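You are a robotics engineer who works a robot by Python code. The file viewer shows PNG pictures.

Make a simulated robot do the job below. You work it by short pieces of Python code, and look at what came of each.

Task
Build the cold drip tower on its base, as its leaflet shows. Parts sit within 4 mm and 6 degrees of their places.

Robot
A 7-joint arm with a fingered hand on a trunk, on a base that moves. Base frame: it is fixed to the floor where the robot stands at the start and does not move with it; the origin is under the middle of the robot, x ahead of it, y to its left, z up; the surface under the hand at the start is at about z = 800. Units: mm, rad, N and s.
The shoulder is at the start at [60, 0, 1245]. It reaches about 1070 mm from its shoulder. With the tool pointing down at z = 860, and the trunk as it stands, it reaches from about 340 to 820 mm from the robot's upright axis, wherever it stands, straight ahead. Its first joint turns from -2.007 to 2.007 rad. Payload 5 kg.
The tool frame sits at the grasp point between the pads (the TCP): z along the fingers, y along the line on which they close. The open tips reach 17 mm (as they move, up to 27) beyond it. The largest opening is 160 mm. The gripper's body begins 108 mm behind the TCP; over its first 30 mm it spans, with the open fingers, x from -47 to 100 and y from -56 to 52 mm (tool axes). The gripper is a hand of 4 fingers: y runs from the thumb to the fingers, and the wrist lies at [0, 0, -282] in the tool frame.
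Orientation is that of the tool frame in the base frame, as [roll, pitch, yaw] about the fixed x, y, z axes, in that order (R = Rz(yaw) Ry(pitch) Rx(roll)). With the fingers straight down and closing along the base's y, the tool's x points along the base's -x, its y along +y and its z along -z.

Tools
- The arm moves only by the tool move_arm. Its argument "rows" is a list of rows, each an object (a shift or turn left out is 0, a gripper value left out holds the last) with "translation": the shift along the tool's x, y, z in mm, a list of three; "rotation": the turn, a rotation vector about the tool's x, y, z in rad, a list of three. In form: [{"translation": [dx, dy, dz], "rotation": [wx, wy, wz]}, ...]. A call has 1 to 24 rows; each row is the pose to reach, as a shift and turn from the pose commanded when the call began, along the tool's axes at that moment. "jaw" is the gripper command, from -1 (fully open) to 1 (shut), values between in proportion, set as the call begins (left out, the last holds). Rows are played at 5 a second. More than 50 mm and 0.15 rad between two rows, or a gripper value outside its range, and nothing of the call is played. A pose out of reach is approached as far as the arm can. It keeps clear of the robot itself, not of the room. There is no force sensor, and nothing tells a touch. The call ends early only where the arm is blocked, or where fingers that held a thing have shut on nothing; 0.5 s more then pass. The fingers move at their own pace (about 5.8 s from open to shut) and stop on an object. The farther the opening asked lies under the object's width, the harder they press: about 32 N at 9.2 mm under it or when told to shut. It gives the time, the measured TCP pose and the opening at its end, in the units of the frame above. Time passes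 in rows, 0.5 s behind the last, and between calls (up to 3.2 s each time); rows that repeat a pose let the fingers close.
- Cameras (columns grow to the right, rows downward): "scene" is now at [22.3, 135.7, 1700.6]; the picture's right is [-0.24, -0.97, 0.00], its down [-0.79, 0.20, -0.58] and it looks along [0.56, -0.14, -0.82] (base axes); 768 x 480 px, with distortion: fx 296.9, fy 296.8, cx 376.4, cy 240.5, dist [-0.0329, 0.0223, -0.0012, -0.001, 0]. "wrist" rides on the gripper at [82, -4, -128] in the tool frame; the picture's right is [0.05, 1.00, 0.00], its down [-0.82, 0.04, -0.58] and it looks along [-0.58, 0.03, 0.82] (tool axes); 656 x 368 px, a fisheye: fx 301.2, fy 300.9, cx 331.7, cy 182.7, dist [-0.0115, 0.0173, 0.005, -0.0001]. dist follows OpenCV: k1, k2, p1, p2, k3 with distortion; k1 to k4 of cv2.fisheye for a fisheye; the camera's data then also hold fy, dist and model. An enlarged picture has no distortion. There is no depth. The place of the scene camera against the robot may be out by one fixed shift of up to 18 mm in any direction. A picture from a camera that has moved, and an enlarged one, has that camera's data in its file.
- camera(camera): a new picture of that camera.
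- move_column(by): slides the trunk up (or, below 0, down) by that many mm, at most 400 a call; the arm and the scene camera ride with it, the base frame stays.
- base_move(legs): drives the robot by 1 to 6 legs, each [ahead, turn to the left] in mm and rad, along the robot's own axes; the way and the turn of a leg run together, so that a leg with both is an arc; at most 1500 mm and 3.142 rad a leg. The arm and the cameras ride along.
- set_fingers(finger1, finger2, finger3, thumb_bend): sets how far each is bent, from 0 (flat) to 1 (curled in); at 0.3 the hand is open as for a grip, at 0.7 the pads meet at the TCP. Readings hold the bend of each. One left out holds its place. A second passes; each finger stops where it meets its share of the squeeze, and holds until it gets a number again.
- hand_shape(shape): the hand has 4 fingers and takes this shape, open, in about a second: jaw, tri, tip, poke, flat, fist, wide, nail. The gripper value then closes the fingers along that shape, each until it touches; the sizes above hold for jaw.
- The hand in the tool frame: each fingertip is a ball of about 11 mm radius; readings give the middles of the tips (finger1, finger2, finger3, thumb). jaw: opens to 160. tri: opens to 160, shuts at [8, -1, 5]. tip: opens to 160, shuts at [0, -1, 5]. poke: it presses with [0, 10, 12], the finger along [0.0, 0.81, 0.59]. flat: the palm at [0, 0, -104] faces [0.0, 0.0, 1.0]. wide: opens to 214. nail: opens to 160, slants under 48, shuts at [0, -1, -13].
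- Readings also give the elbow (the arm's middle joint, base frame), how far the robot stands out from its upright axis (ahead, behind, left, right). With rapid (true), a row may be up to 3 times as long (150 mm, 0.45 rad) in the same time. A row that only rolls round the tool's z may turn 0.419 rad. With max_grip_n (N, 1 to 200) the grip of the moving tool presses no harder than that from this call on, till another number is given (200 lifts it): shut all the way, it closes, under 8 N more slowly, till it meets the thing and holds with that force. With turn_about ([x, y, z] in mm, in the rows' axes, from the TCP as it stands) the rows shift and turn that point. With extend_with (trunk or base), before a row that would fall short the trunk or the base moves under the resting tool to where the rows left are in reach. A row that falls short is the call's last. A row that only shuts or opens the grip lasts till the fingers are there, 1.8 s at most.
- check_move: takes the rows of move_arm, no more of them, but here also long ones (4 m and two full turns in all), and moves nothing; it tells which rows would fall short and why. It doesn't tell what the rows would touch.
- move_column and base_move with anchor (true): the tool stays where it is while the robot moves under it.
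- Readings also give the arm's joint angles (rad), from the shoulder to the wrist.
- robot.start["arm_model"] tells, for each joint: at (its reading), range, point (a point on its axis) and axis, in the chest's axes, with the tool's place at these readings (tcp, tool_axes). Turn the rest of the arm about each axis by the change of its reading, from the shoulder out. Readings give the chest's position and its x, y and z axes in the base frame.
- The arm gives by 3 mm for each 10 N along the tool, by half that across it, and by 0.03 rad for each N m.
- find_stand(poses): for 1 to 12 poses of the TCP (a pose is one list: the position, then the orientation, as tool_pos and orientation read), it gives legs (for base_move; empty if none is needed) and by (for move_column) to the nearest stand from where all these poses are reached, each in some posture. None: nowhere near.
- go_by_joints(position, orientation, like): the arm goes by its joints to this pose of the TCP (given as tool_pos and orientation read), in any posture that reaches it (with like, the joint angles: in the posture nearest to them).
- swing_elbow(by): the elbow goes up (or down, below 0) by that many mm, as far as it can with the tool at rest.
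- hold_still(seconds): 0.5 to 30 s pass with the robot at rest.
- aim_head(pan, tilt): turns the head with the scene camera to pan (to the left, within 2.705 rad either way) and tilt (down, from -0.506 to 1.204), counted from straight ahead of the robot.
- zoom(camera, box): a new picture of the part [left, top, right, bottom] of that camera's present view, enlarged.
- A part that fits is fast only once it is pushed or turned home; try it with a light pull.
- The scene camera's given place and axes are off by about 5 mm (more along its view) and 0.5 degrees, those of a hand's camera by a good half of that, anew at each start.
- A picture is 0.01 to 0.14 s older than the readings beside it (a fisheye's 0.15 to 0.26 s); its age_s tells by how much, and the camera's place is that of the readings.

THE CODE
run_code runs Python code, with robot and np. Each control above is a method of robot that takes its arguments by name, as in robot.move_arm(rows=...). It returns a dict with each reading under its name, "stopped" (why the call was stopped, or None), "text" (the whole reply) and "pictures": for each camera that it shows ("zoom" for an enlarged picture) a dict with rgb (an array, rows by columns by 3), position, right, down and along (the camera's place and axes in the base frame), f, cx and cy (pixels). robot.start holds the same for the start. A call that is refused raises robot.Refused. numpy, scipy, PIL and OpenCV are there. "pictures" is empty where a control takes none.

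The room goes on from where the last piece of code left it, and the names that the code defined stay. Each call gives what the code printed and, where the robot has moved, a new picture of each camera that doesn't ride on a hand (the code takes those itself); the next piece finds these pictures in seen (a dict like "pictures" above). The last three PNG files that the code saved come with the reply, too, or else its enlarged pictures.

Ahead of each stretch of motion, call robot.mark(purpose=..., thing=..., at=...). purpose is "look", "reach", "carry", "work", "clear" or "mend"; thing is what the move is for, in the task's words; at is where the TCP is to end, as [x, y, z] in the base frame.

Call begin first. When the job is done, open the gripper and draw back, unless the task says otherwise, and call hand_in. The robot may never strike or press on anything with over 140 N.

Request:
begin()

```text
The code runs in /workdir/runs/start0.
clock: 0.0
tool_pos: [553.8, -210.4, 1095.6]
orientation: [3.141, -0.001, -3.14]
grip_width: 159.9
shape: jaw
bend: [0.3, 0.3, 0.3, 0.3]
fingertips: [[29.4, 90.0, 6.6], [-0.4, 89.9, 7.3], [-30.0, 90.1, 7.4], [-0.1, -92.7, 4.1]]
joint angles: [0.365, 0.433, -0.047, 1.78, -0.269, 1.087, -2.286]
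elbow: [245.3, -72.3, 1579.2]
trunk travel left (down, up): [-854.0, 136.0]
robot x, y, heading: [2.9, -1.6, -0.007]
stands out: [620.0, 302.0, 345.0, 345.0]
chest position: [0.9, -0.2, 1246.1]
chest axes: [[1.0, 0.0, -0.0001], [0.0, 1.0, 0.0], [0.0001, 0.0, 1.0]]
head pan, tilt: [-0.248, 0.956]
at 0 s; pictures: scene
```

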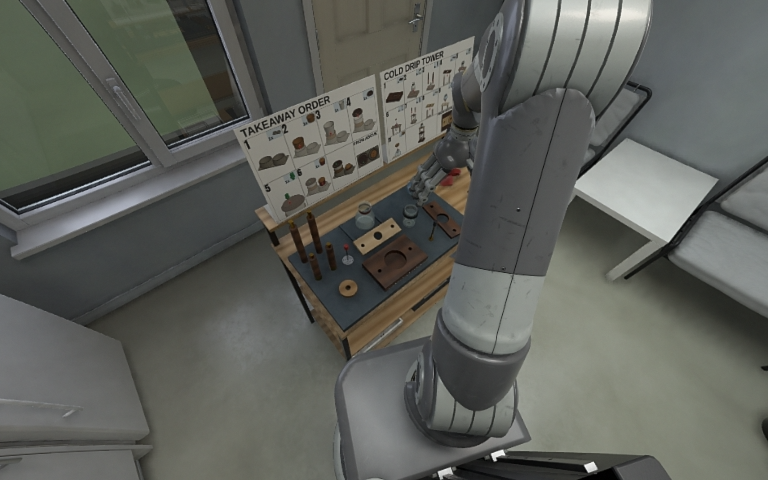

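```python
from PIL import Image
import json
def save(p,name): Image.fromarray(p['rgb']).save(name)
print(robot.start.keys())
print(robot.start['arm_model'])
z=robot.zoom(camera='scene',box=[370,30,498,170]); p=z['pictures']['zoom']; print(p['rgb'].shape, {k:v for k,v in p.items() if k!='rgb'}); save(p,'a.png')
z=robot.zoom(camera='scene',box=[270,160,490,340]); p=z['pictures']['zoom']; save(p,'b.png'); print(z['text'])
```

```text
dict_keys(['stopped', 'text', 'clock', 'tool_pos', 'orientation', 'grip_width', 'shape', 'bend', 'fingertips', 'joint angles', 'elbow', 'trunk travel left (down, up)', 'robot x, y, heading', 'stands out', 'chest position', 'chest axes', 'head pan, tilt', 'pictures', 'arm_model'])
{'at': [0.36425, 0.43214, -0.04677, 1.78058, -0.26948, 1.08769, -2.28568], 'range': [[-1.95477, 1.95477], [-0.31416, 2.70526], [-2.56563, 2.56563], [0.03491, 2.56563], [-2.86234, 2.86234], [-2.86234, 2.86234], [-3.00197, 3.00197]], 'point': [[59.9, 0.0, -99.9], [59.9, 0.0, 0.1], [105.4, -17.3, 105.5], [244.2, -72.2, 334.8], [358.2, -122.3, 291.2], [553.6, -209.9, 131.3], [553.6, -209.9, 61.3]], 'axis': [[0.0001, 0.0, -1.0], [0.3563, 0.9344, 0.0], [0.3914, -0.1493, 0.9081], [0.3955, 0.9182, -0.0195], [0.7312, -0.3277, -0.5983], [0.5678, 0.6538, -0.5002], [0.0001, -0.0001, -1.0]], 'slides': [False, False, False, False, False, False, False], 'tcp': [553.6, -209.9, -150.4], 'tool_axes': [[-1.0, 0.0001, -0.0001], [0.0001, 1.0, -0.0001], [0.0001, -0.0001, -1.0]]}
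(480, 768, 3) {'position': array([  22.3,  135.7, 1700.6]), 'right': array([-0.245 , -0.9695,  0.    ]), 'down': array([-0.7922,  0.2002, -0.5765]), 'along': array([ 0.5589, -0.1412, -0.8171]), 'f': 1002.8, 'cx': 186.7, 'cy': 718.4, 'age_s': 0.029}
2.64 times; it has an f, cx and cy of its own
at 0 s; pictures: a.png, b.png
```

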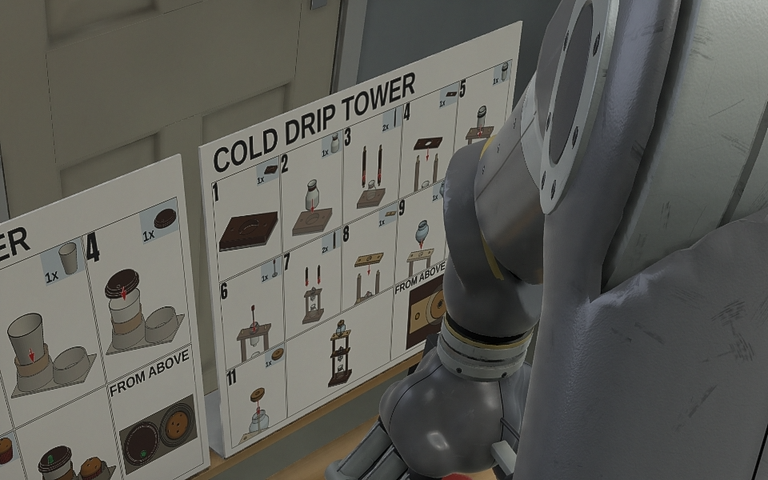

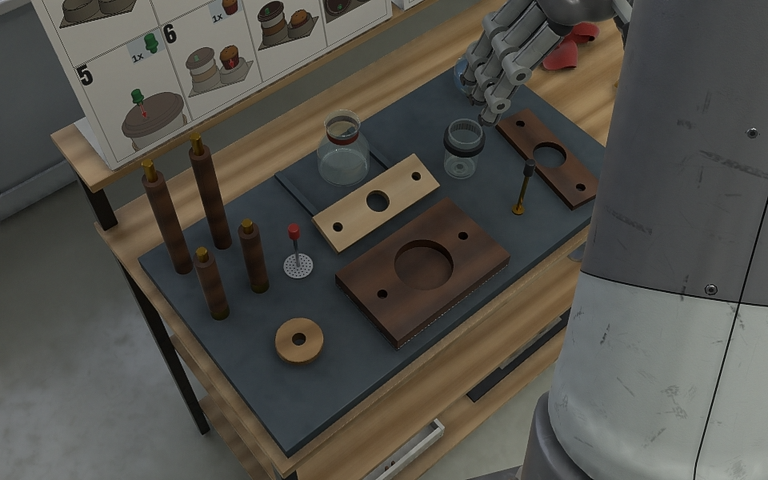

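```python
def zoom(box,name=None,cam='scene',up=1):
    z=robot.zoom(camera=cam,box=[int(b) for b in box]); p=z['pictures']['zoom']
    if name:
        im=Image.fromarray(p['rgb'])
        if up!=1: im=im.resize((int(im.width*up),int(im.height*up)),Image.LANCZOS)
        im.save(name)
    return p
zoom([378,60,474,120],'a.png',up=2)
zoom([378,100,474,160],'b.png',up=2)
w=robot.camera(camera='wrist')['pictures']['wrist']; save(w,'c.png'); print({k:v for k,v in w.items() if k!='rgb'})
```

```text
{'position': array([ 470.8, -216.9, 1223.3]), 'right': array([-0.0519,  0.9987,  0.0014]), 'down': array([0.8163, 0.0416, 0.5762]), 'along': array([ 0.5754,  0.031 , -0.8173]), 'f': 301.2, 'cx': 331.7, 'cy': 182.7, 'fy': 300.9, 'dist': array([-0.0115,  0.0173,  0.005 , -0.0001]), 'model': 'fisheye', 'age_s': 0.221}
at 0 s; pictures: a.png, b.png, c.png
```

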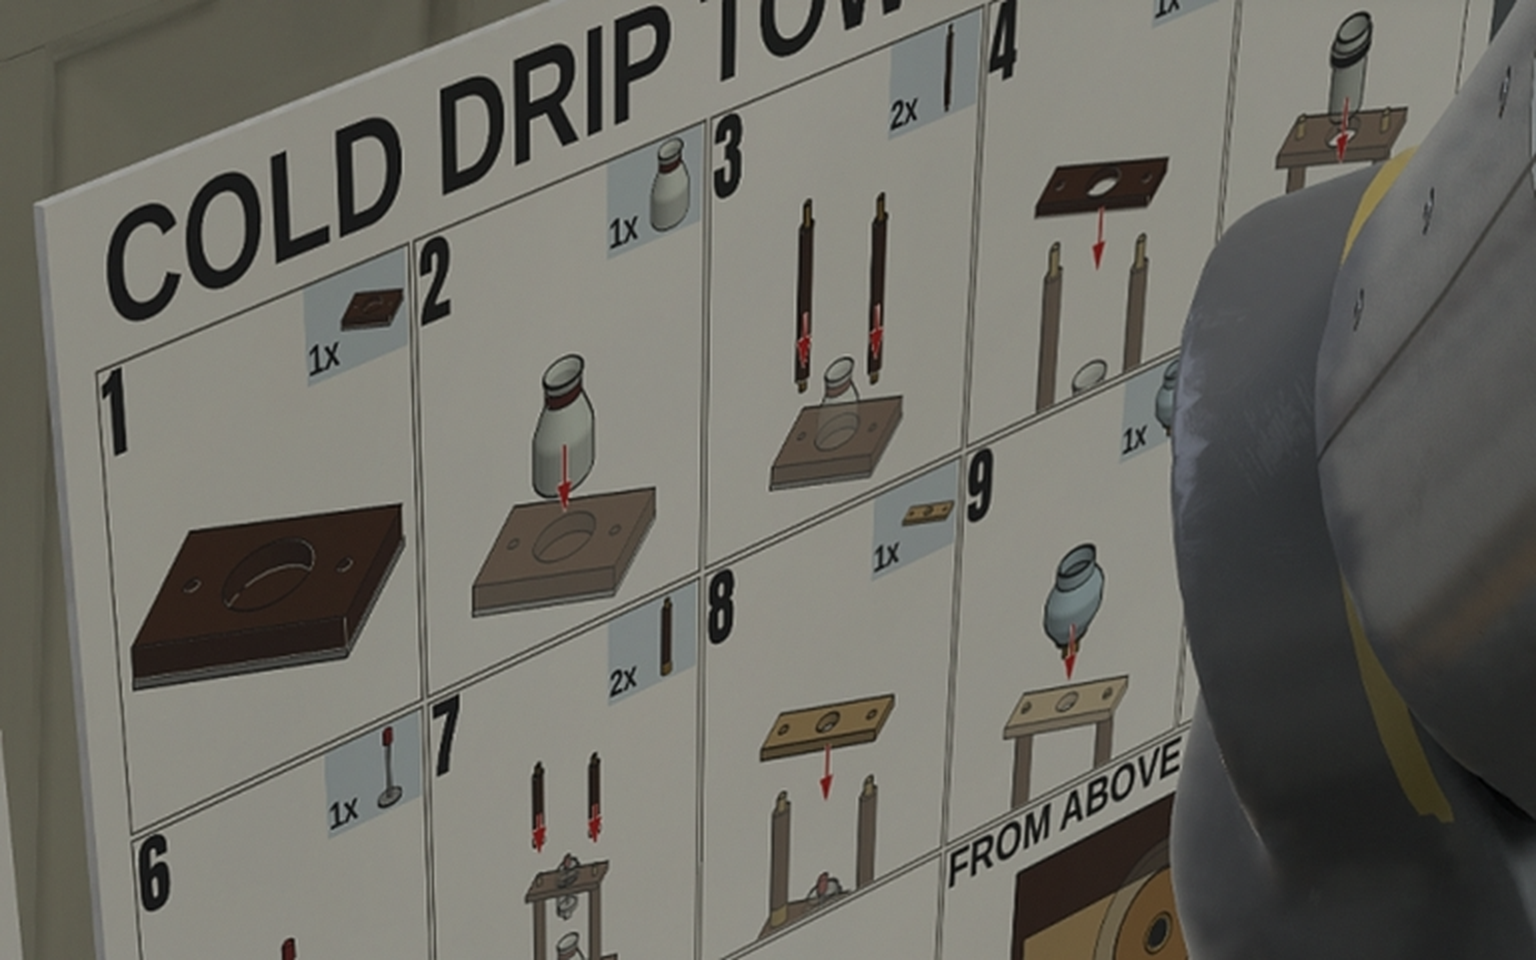

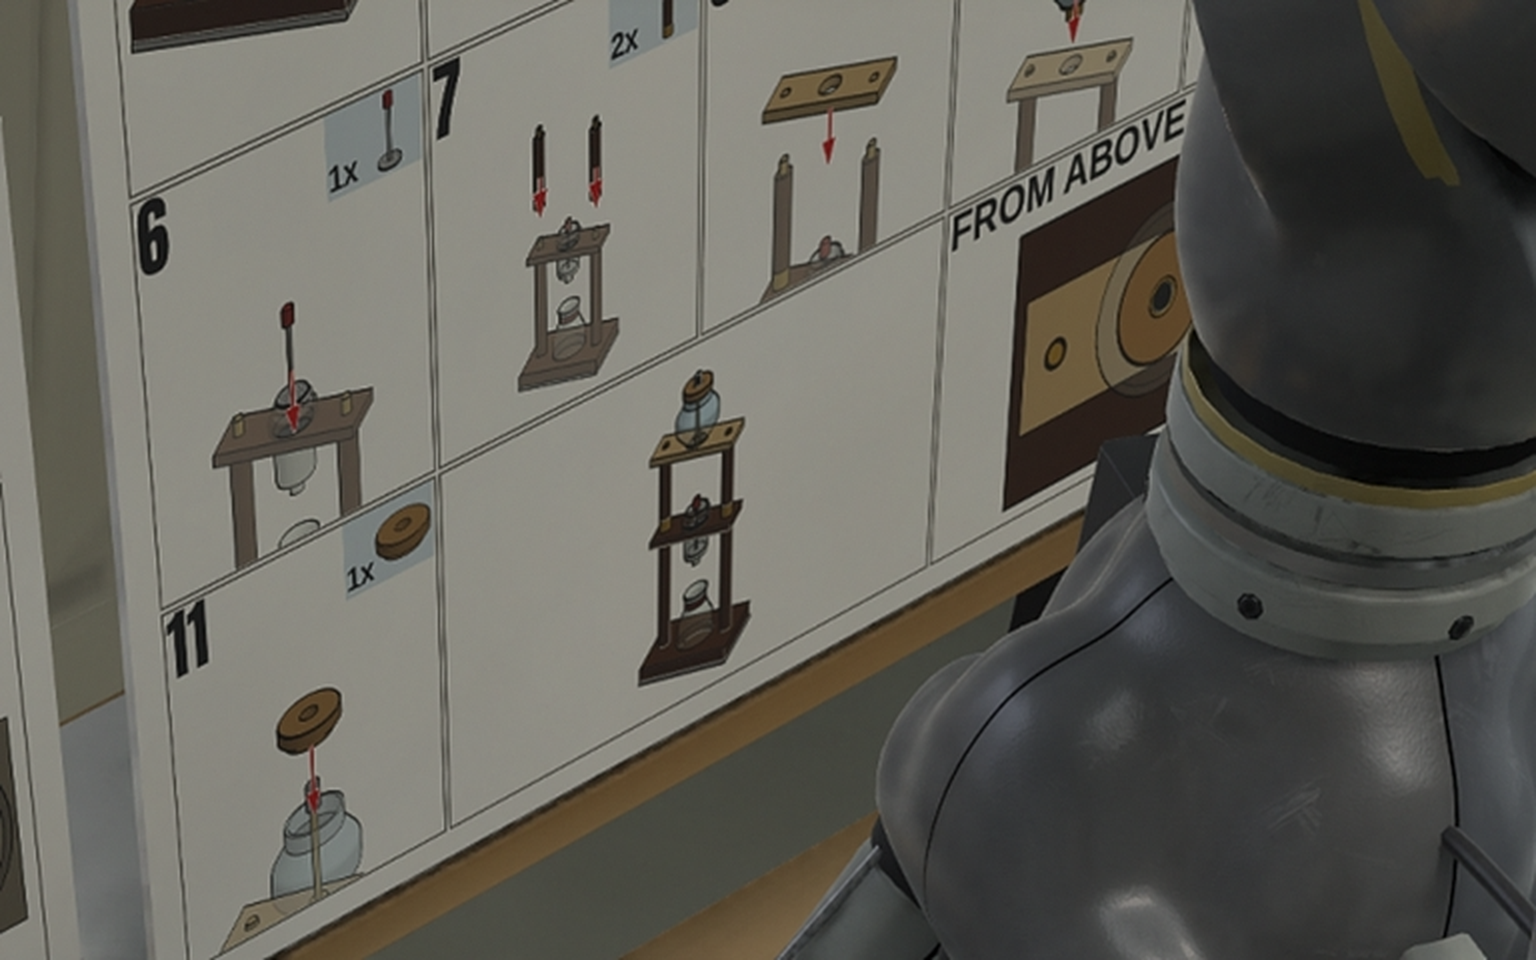

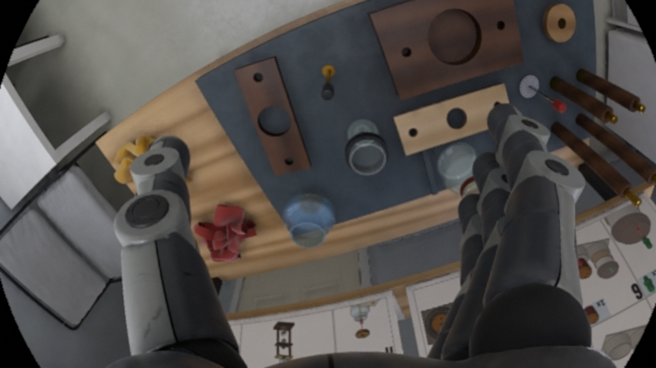

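```python
zoom([180,0,440,146],'a.png',cam='wrist',up=2)
zoom([220,110,480,256],'b.png',cam='wrist',up=2)
zoom([400,0,656,210],'c.png',cam='wrist',up=2)
```

```text
at 0 s; pictures: a.png, b.png, c.png
```

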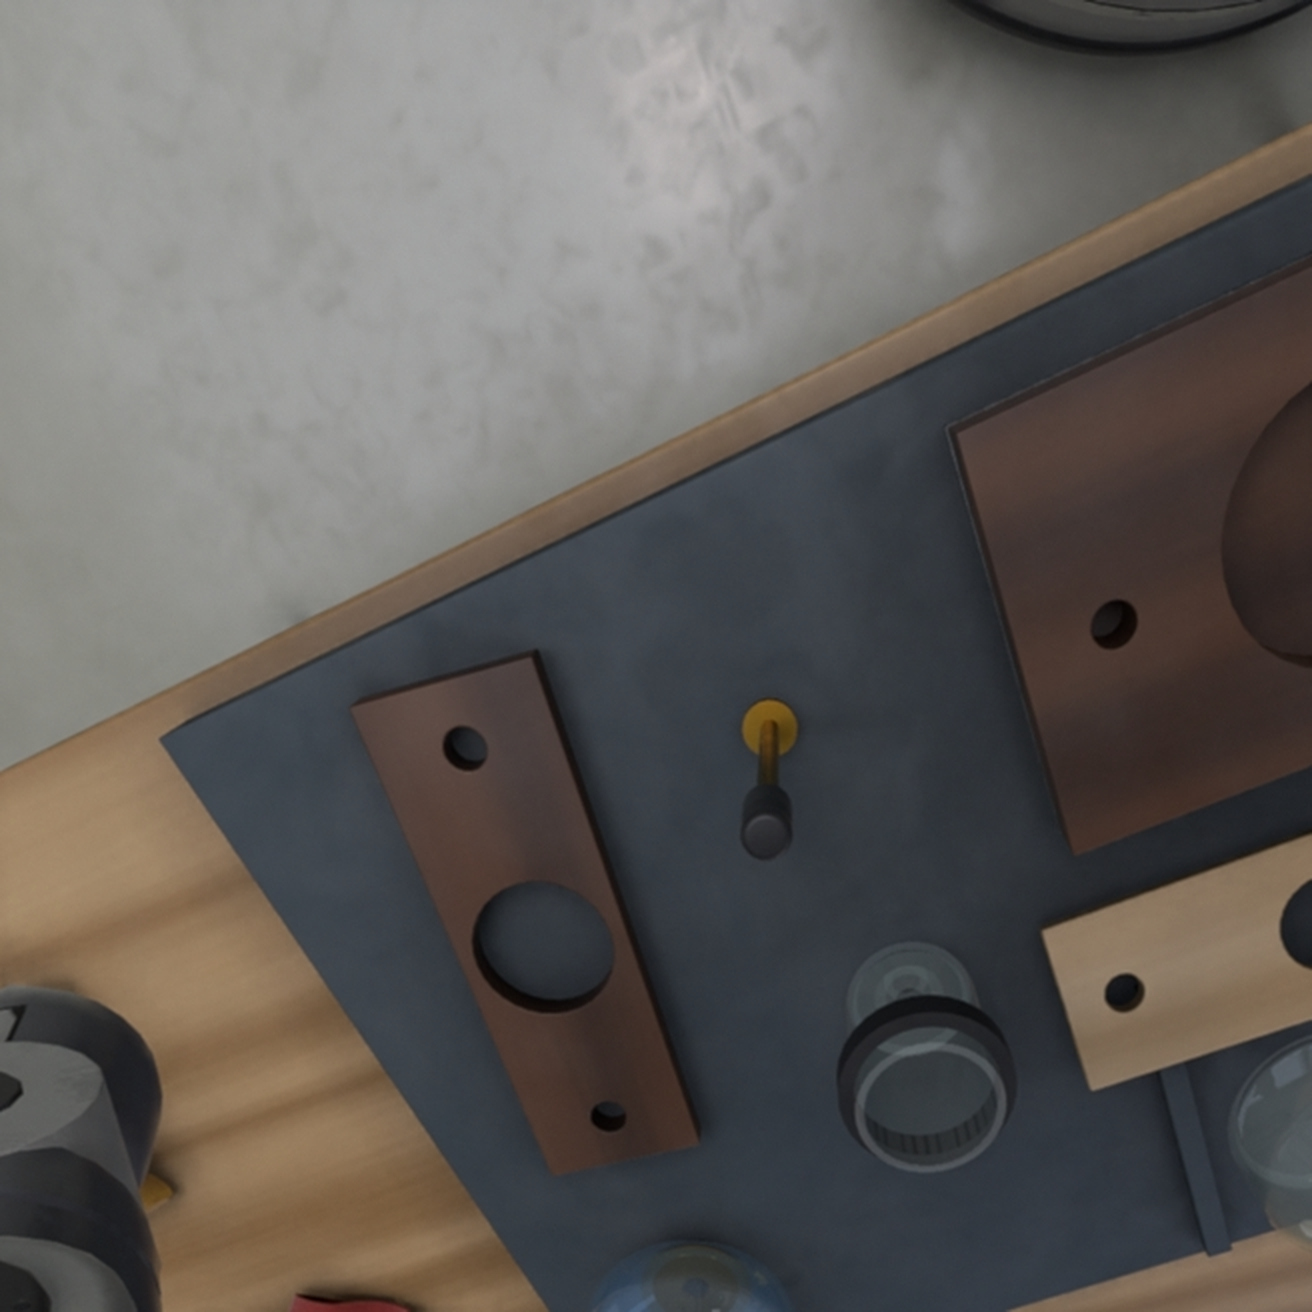

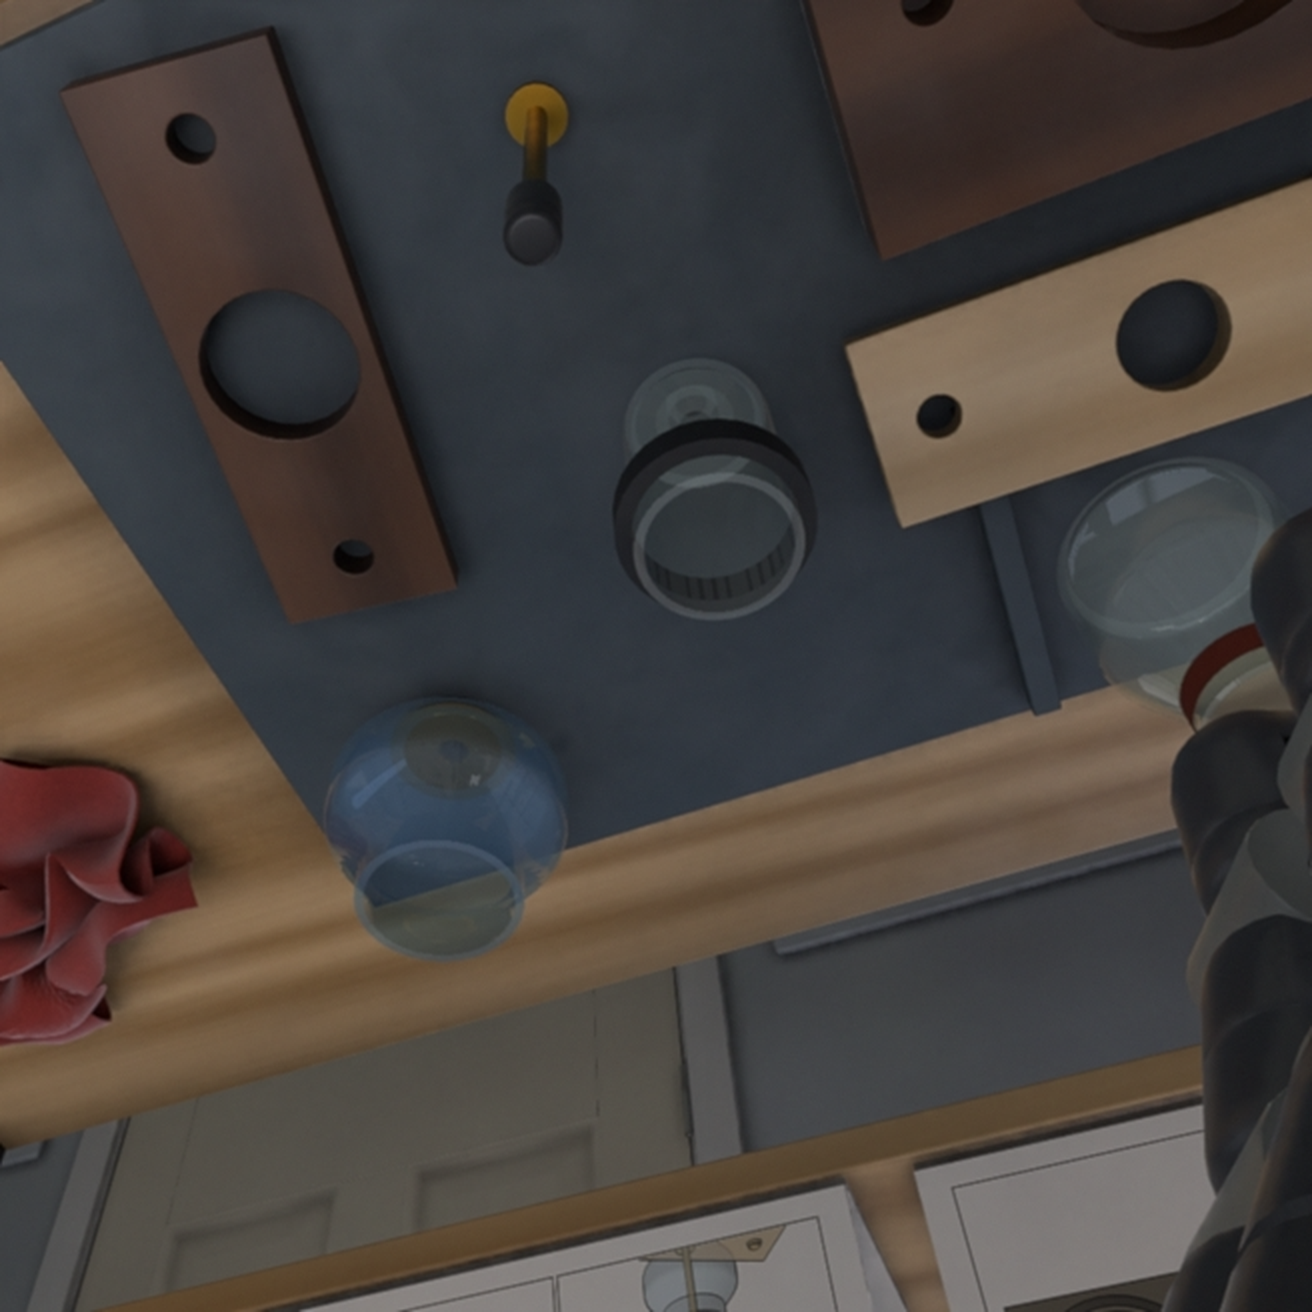

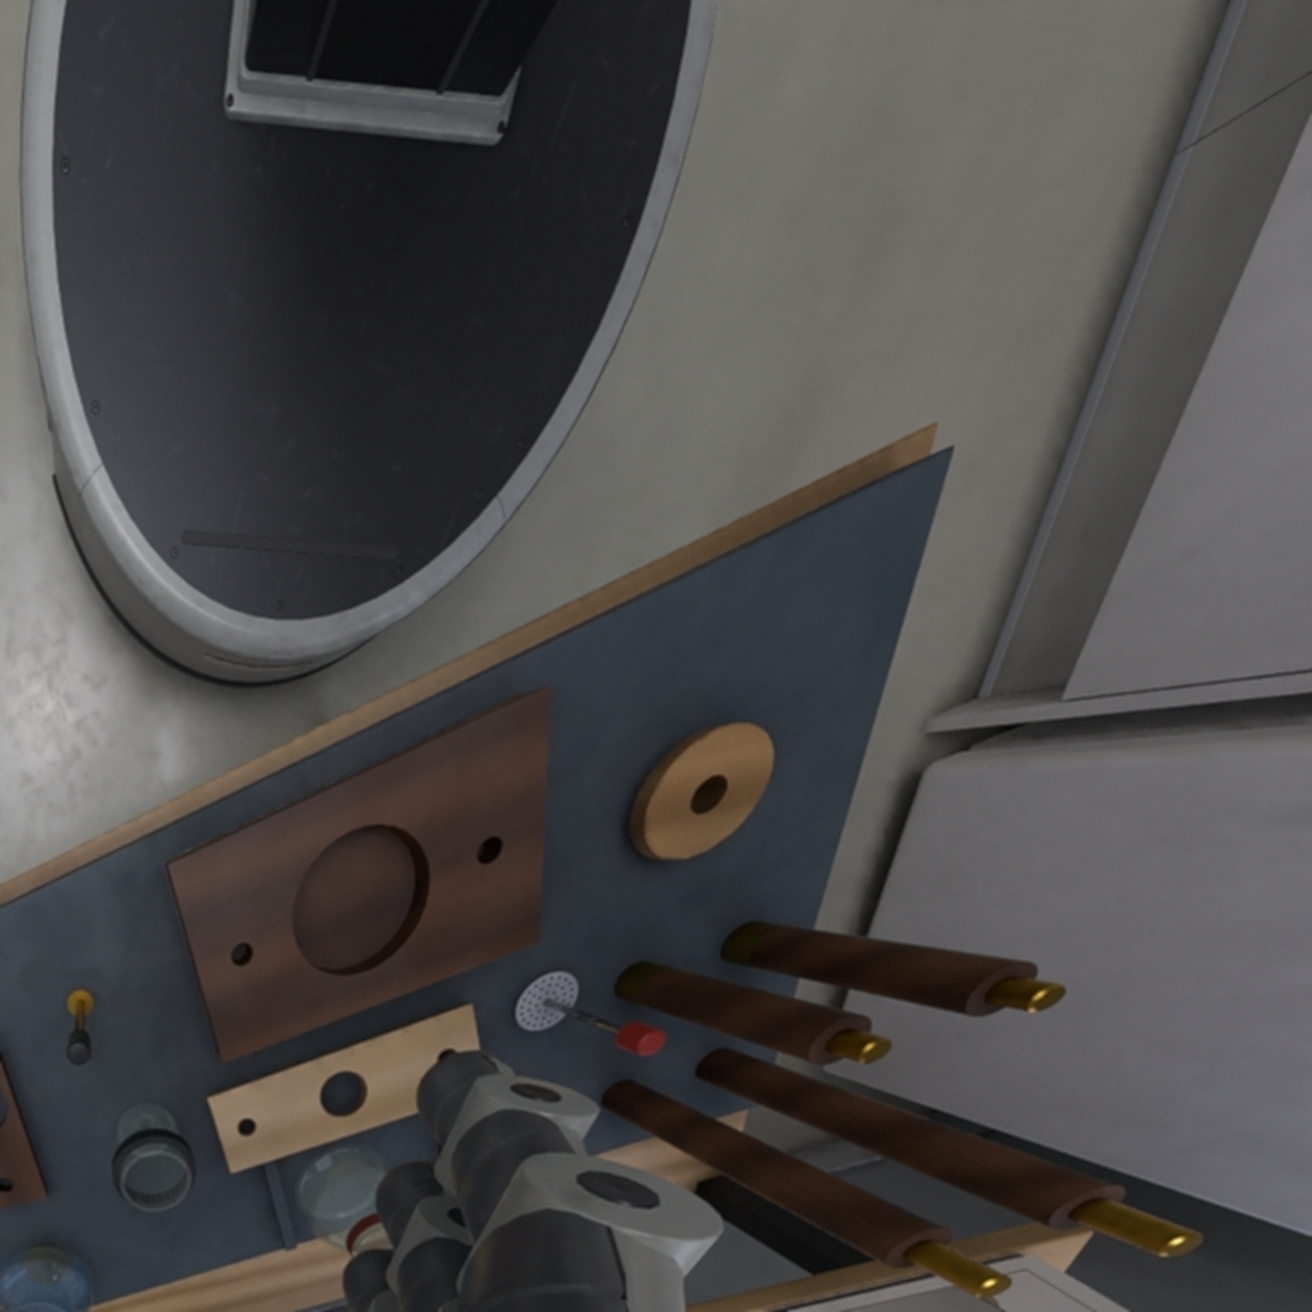

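```python
S1=zoom([275,205,403,285],'a.png',up=2)
S2=zoom([335,190,463,270],'b.png',up=2)
S3=zoom([320,230,448,310],'c.png',up=2)
for p in (S1,S2,S3): print({k:v for k,v in p.items() if k!='rgb'})
```

```text
{'position': array([  22.3,  135.7, 1700.6]), 'right': array([-0.245 , -0.9695,  0.    ]), 'down': array([-0.7922,  0.2002, -0.5765]), 'along': array([ 0.5589, -0.1412, -0.8171]), 'f': 1775.8, 'cx': 608.5, 'cy': 212.5, 'age_s': 0.029}
{'position': array([  22.3,  135.7, 1700.6]), 'right': array([-0.245 , -0.9695,  0.    ]), 'down': array([-0.7922,  0.2002, -0.5765]), 'along': array([ 0.5589, -0.1412, -0.8171]), 'f': 1774.1, 'cx': 247.9, 'cy': 302.6, 'age_s': 0.029}
{'position': array([  22.3,  135.7, 1700.6]), 'right': array([-0.245 , -0.9695,  0.    ]), 'down': array([-0.7922,  0.2002, -0.5765]), 'along': array([ 0.5589, -0.1412, -0.8171]), 'f': 1772.2, 'cx': 337.8, 'cy': 62.9, 'age_s': 0.029}
at 0 s; pictures: a.png, b.png, c.png
```

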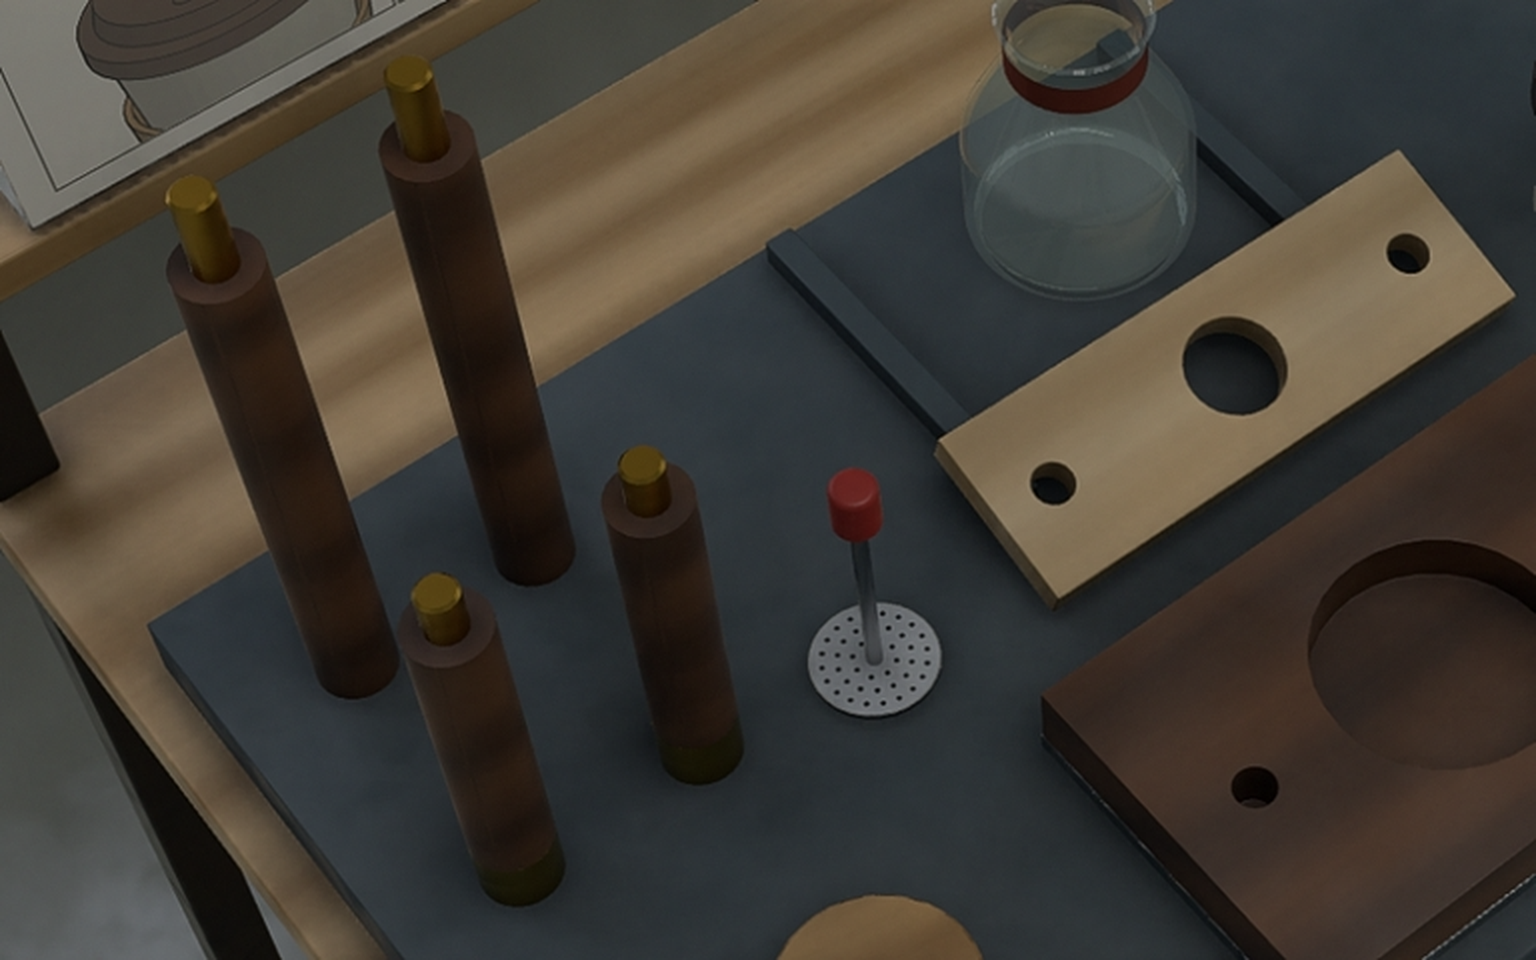

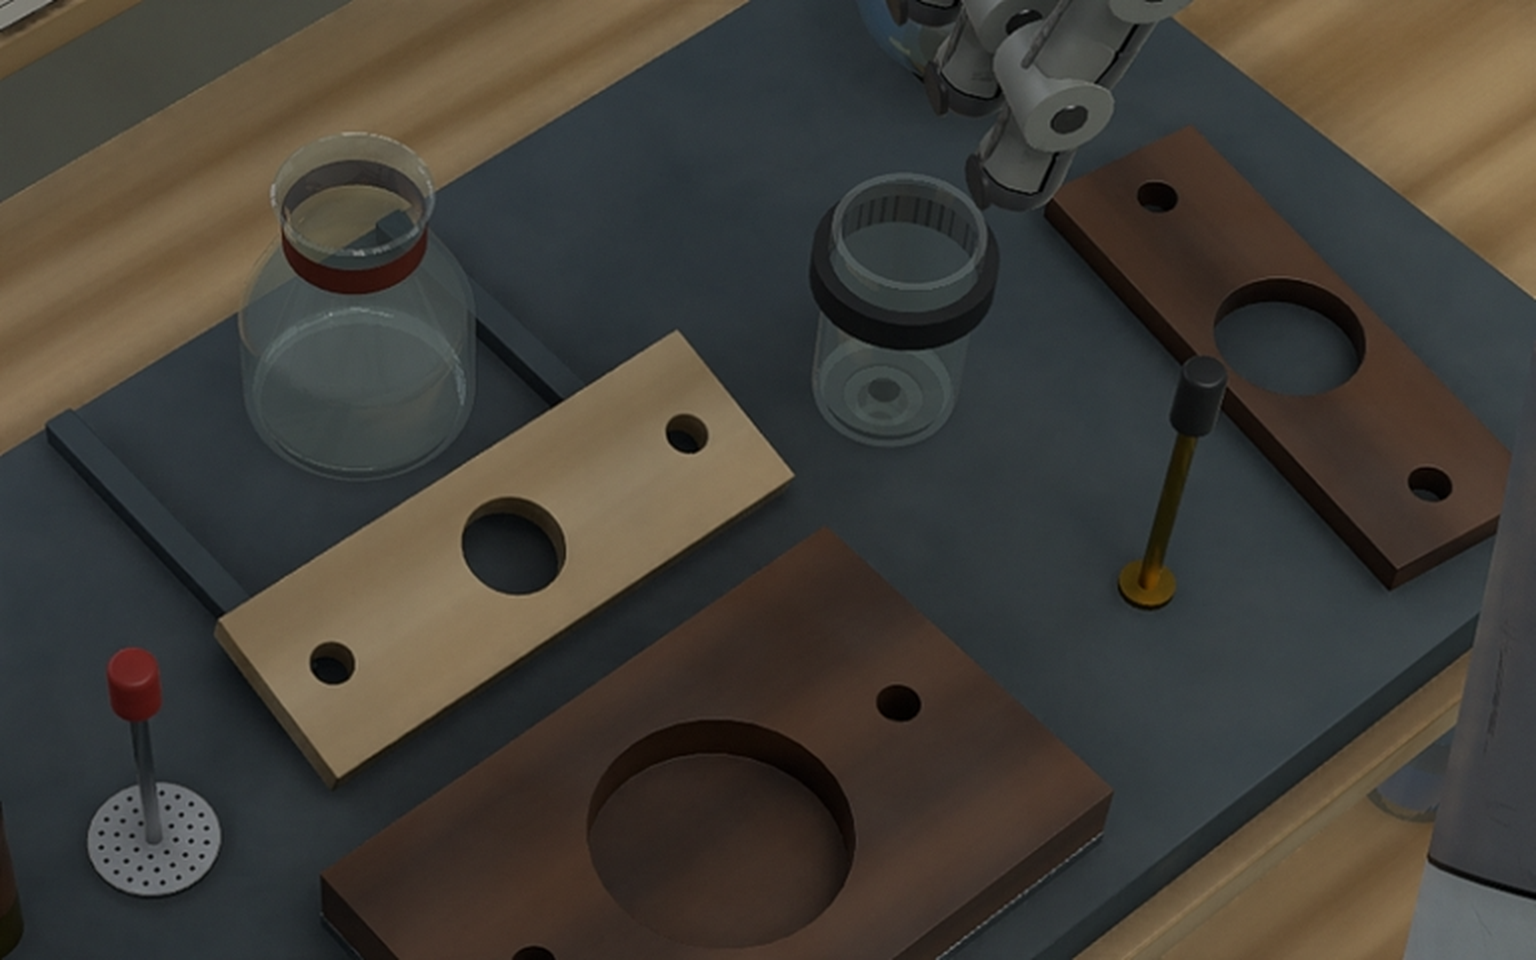

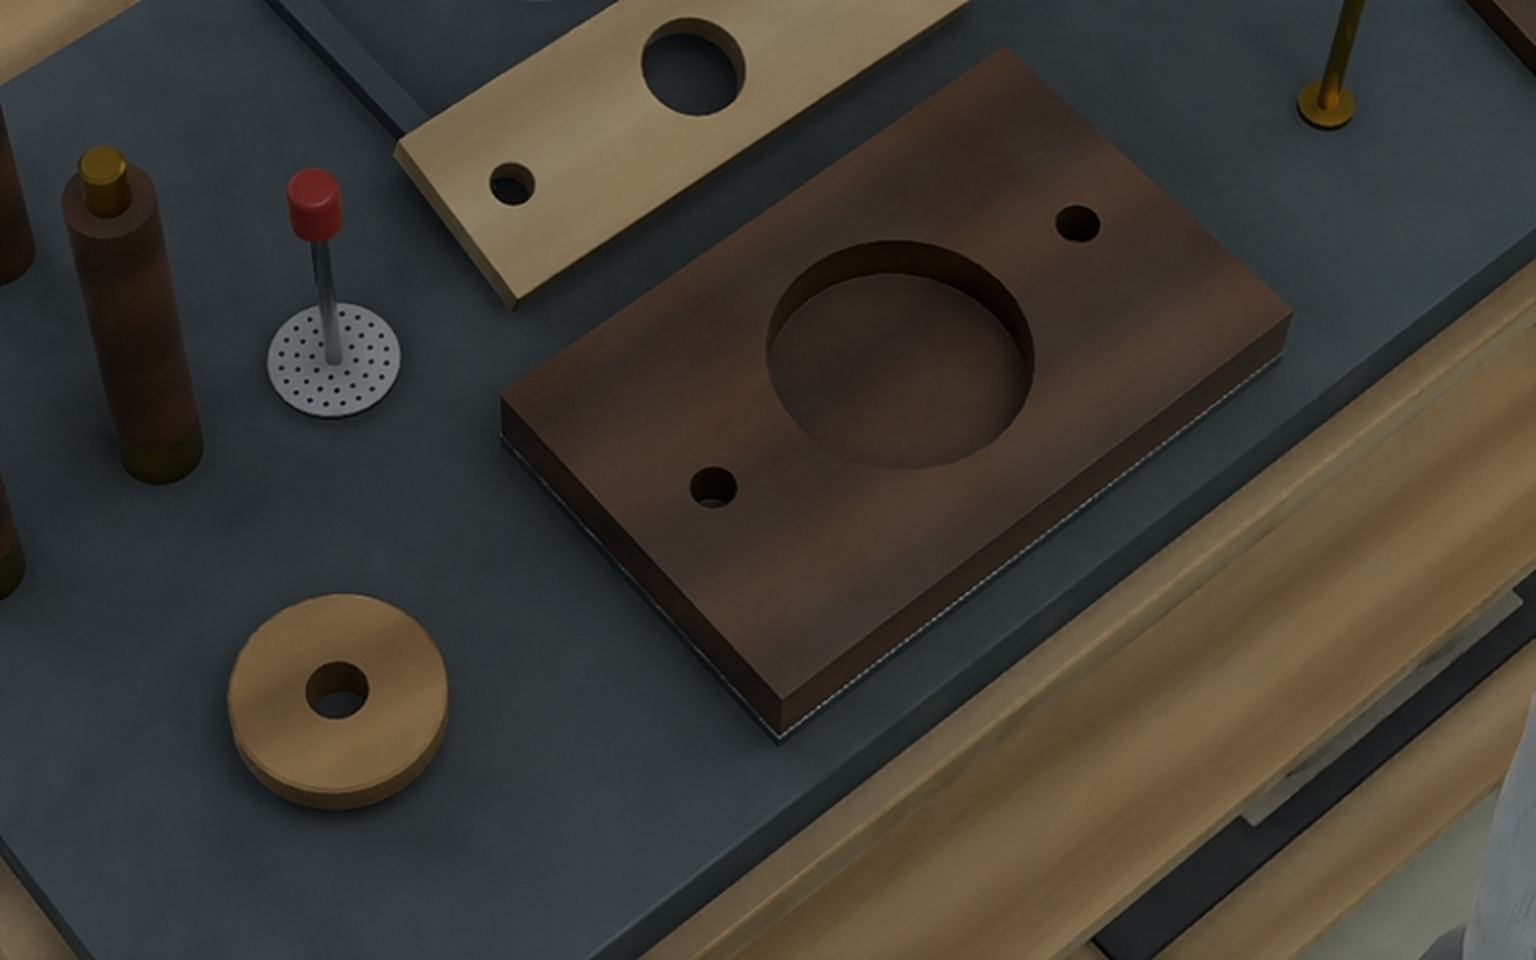

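```python
import cv2, pickle
from scipy.spatial.transform import Rotation as Rot
from scipy.optimize import least_squares
np.set_printoptions(precision=2,suppress=True,linewidth=160)
def meta(p): return {k:v for k,v in p.items() if k!='rgb'}
def camR(p): return np.array([p['right'],p['down'],p['along']]).T
def ray(p,u,v):
    d=camR(p)@np.array([(u-p['cx'])/p['f'],(v-p['cy'])/p.get('fy',p['f']),1.]); return np.array(p['position'],float),d/np.linalg.norm(d)
def proj(p,X):
    X=np.atleast_2d(np.array(X,float)); c=(X-p['position'])@camR(p)
    x=c[:,0]/c[:,2]; y=c[:,1]/c[:,2]
    if 'dist' in p:
        k=p['dist']
        if p.get('model')=='fisheye':
            r=np.hypot(c[:,0],c[:,1])+1e-12; th=np.arctan2(r,c[:,2]); td=th*(1+k[0]*th**2+k[1]*th**4+k[2]*th**6+k[3]*th**8); x=c[:,0]/r*td; y=c[:,1]/r*td
        else:
            r2=x*x+y*y; s=1+k[0]*r2+k[1]*r2**2+k[4]*r2**3; x,y=x*s+2*k[2]*x*y+k[3]*(r2+2*x*x), y*s+k[2]*(r2+2*y*y)+2*k[3]*x*y
    return np.c_[p['f']*x+p['cx'],p.get('fy',p['f'])*y+p['cy']]
def onz(p,u,v,z):
    o,d=ray(p,u,v); return o+d*(z-o[2])/d[2]
def tri(rays):
    A=np.zeros((3,3)); b=np.zeros(3)
    for o,d in rays:
        M=np.eye(3)-np.outer(d,d); A+=M; b+=M@o
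    X=np.linalg.solve(A,b); return X,[round(float(np.linalg.norm(np.cross(X-o,d))),2) for o,d in rays]
def r2(p,u,v): return ray(p,(u+.5)/2-.5,(v+.5)/2-.5)
W1=zoom([180,0,440,146],cam='wrist'); W2=zoom([220,110,480,256],cam='wrist'); W3=zoom([400,0,656,210],cam='wrist')
for p in (W1,W2,W3): print(p['rgb'].shape,p['f'],p['cx'],p['cy'])
pairs={'baseR':[(S3,1078,223),(W1,1114,624)],'baseL':[(S3,713,487),(W3,489,850)],
'base c far R':[(S3,1004,47),(W1,1076,855)],'base c near R':[(S3,1293,313),(W1,956,434)],'base c near L':[(S3,782,700),(W3,552,688)],'base c far L':[(S3,501,397),(W3,540,941)],
'light R':[(S2,687,433),(W2,939,415)],'light C':[(S2,514,545),(W2,1174,335)],
'dark near':[(S2,1430,484),(W1,465,748)],'dark far':[(S2,1157,197),(W1,608,1116)],
'valve top':[(S2,1204,373),(W1,766,836)],'valve foot':[(S2,1147,583),(W1,770,727)],
'basket top':[(S2,909,231),(W2,720,544)],'lid':[(S3,337,690),(W3,709,794)],'filter top':[(S3,313,188),(W3,648,1042)],'filter foot':[(S3,334,358),(W3,547,1001)],
'short1':[(S1,642,465),(W3,874,1049)],'short2':[(S1,436,592),(W3,1044,996)],'long1':[(S1,408,73),(W3,991,1285)],'long2':[(S1,191,194),(W3,1179,1242)]}
for k,v in pairs.items(): print(k,*tri([r2(*a) for a in v]))
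zoom([400,150,480,205],'a.png',up=2)
zoom([100,110,260,270],'b.png',cam='wrist',up=1.5)
zoom([440,80,600,240],'c.png',cam='wrist',up=1.5)
```

```text
(656, 656, 3) 609.3 391.0 601.1
(656, 656, 3) 691.9 275.3 327.1
(656, 656, 3) 285.8 43.0 612.7
baseR [ 534.32 -117.08  854.54] [6.1, 6.1]
baseL [476.17   6.03 854.28] [6.22, 6.22]
base c far R [ 601.14 -115.03  851.42] [5.82, 5.82]
base c near R [ 491.26 -166.83  855.43] [5.76, 5.76]
base c near L [410.76   4.85 855.88] [5.1, 5.1]
base c far L [518.35  56.51 853.61] [5.87, 5.87]
light R [651.78 -87.01 841.15] [6.06, 6.06]
light C [622.1  -24.75 843.31] [6.04, 6.04]
dark near [ 578.08 -301.42  845.97] [5.95, 5.95]
dark far [ 719.85 -267.63  826.05] [6.02, 6.02]
valve top [ 573.84 -211.78  928.51] [5.76, 5.76]
valve foot [ 572.48 -210.86  830.35] [6.29, 6.29]
basket top [ 668.07 -157.73  896.44] [5.98, 5.98]
lid [445.85 116.95 845.12] [6.25, 6.25]
filter top [557.58  97.29 913.63] [6.3, 6.3]
filter foot [556.83  98.05 828.62] [6.39, 6.39]
short1 [541.33 150.24 966.06] [5.93, 5.93]
short2 [515.59 204.52 966.48] [6.33, 6.33]
long1 [ 619.3   187.34 1038.14] [5.53, 5.53]
long2 [ 592.95  241.52 1038.83] [5.88, 5.88]
at 0 s; pictures: a.png, b.png, c.png
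```

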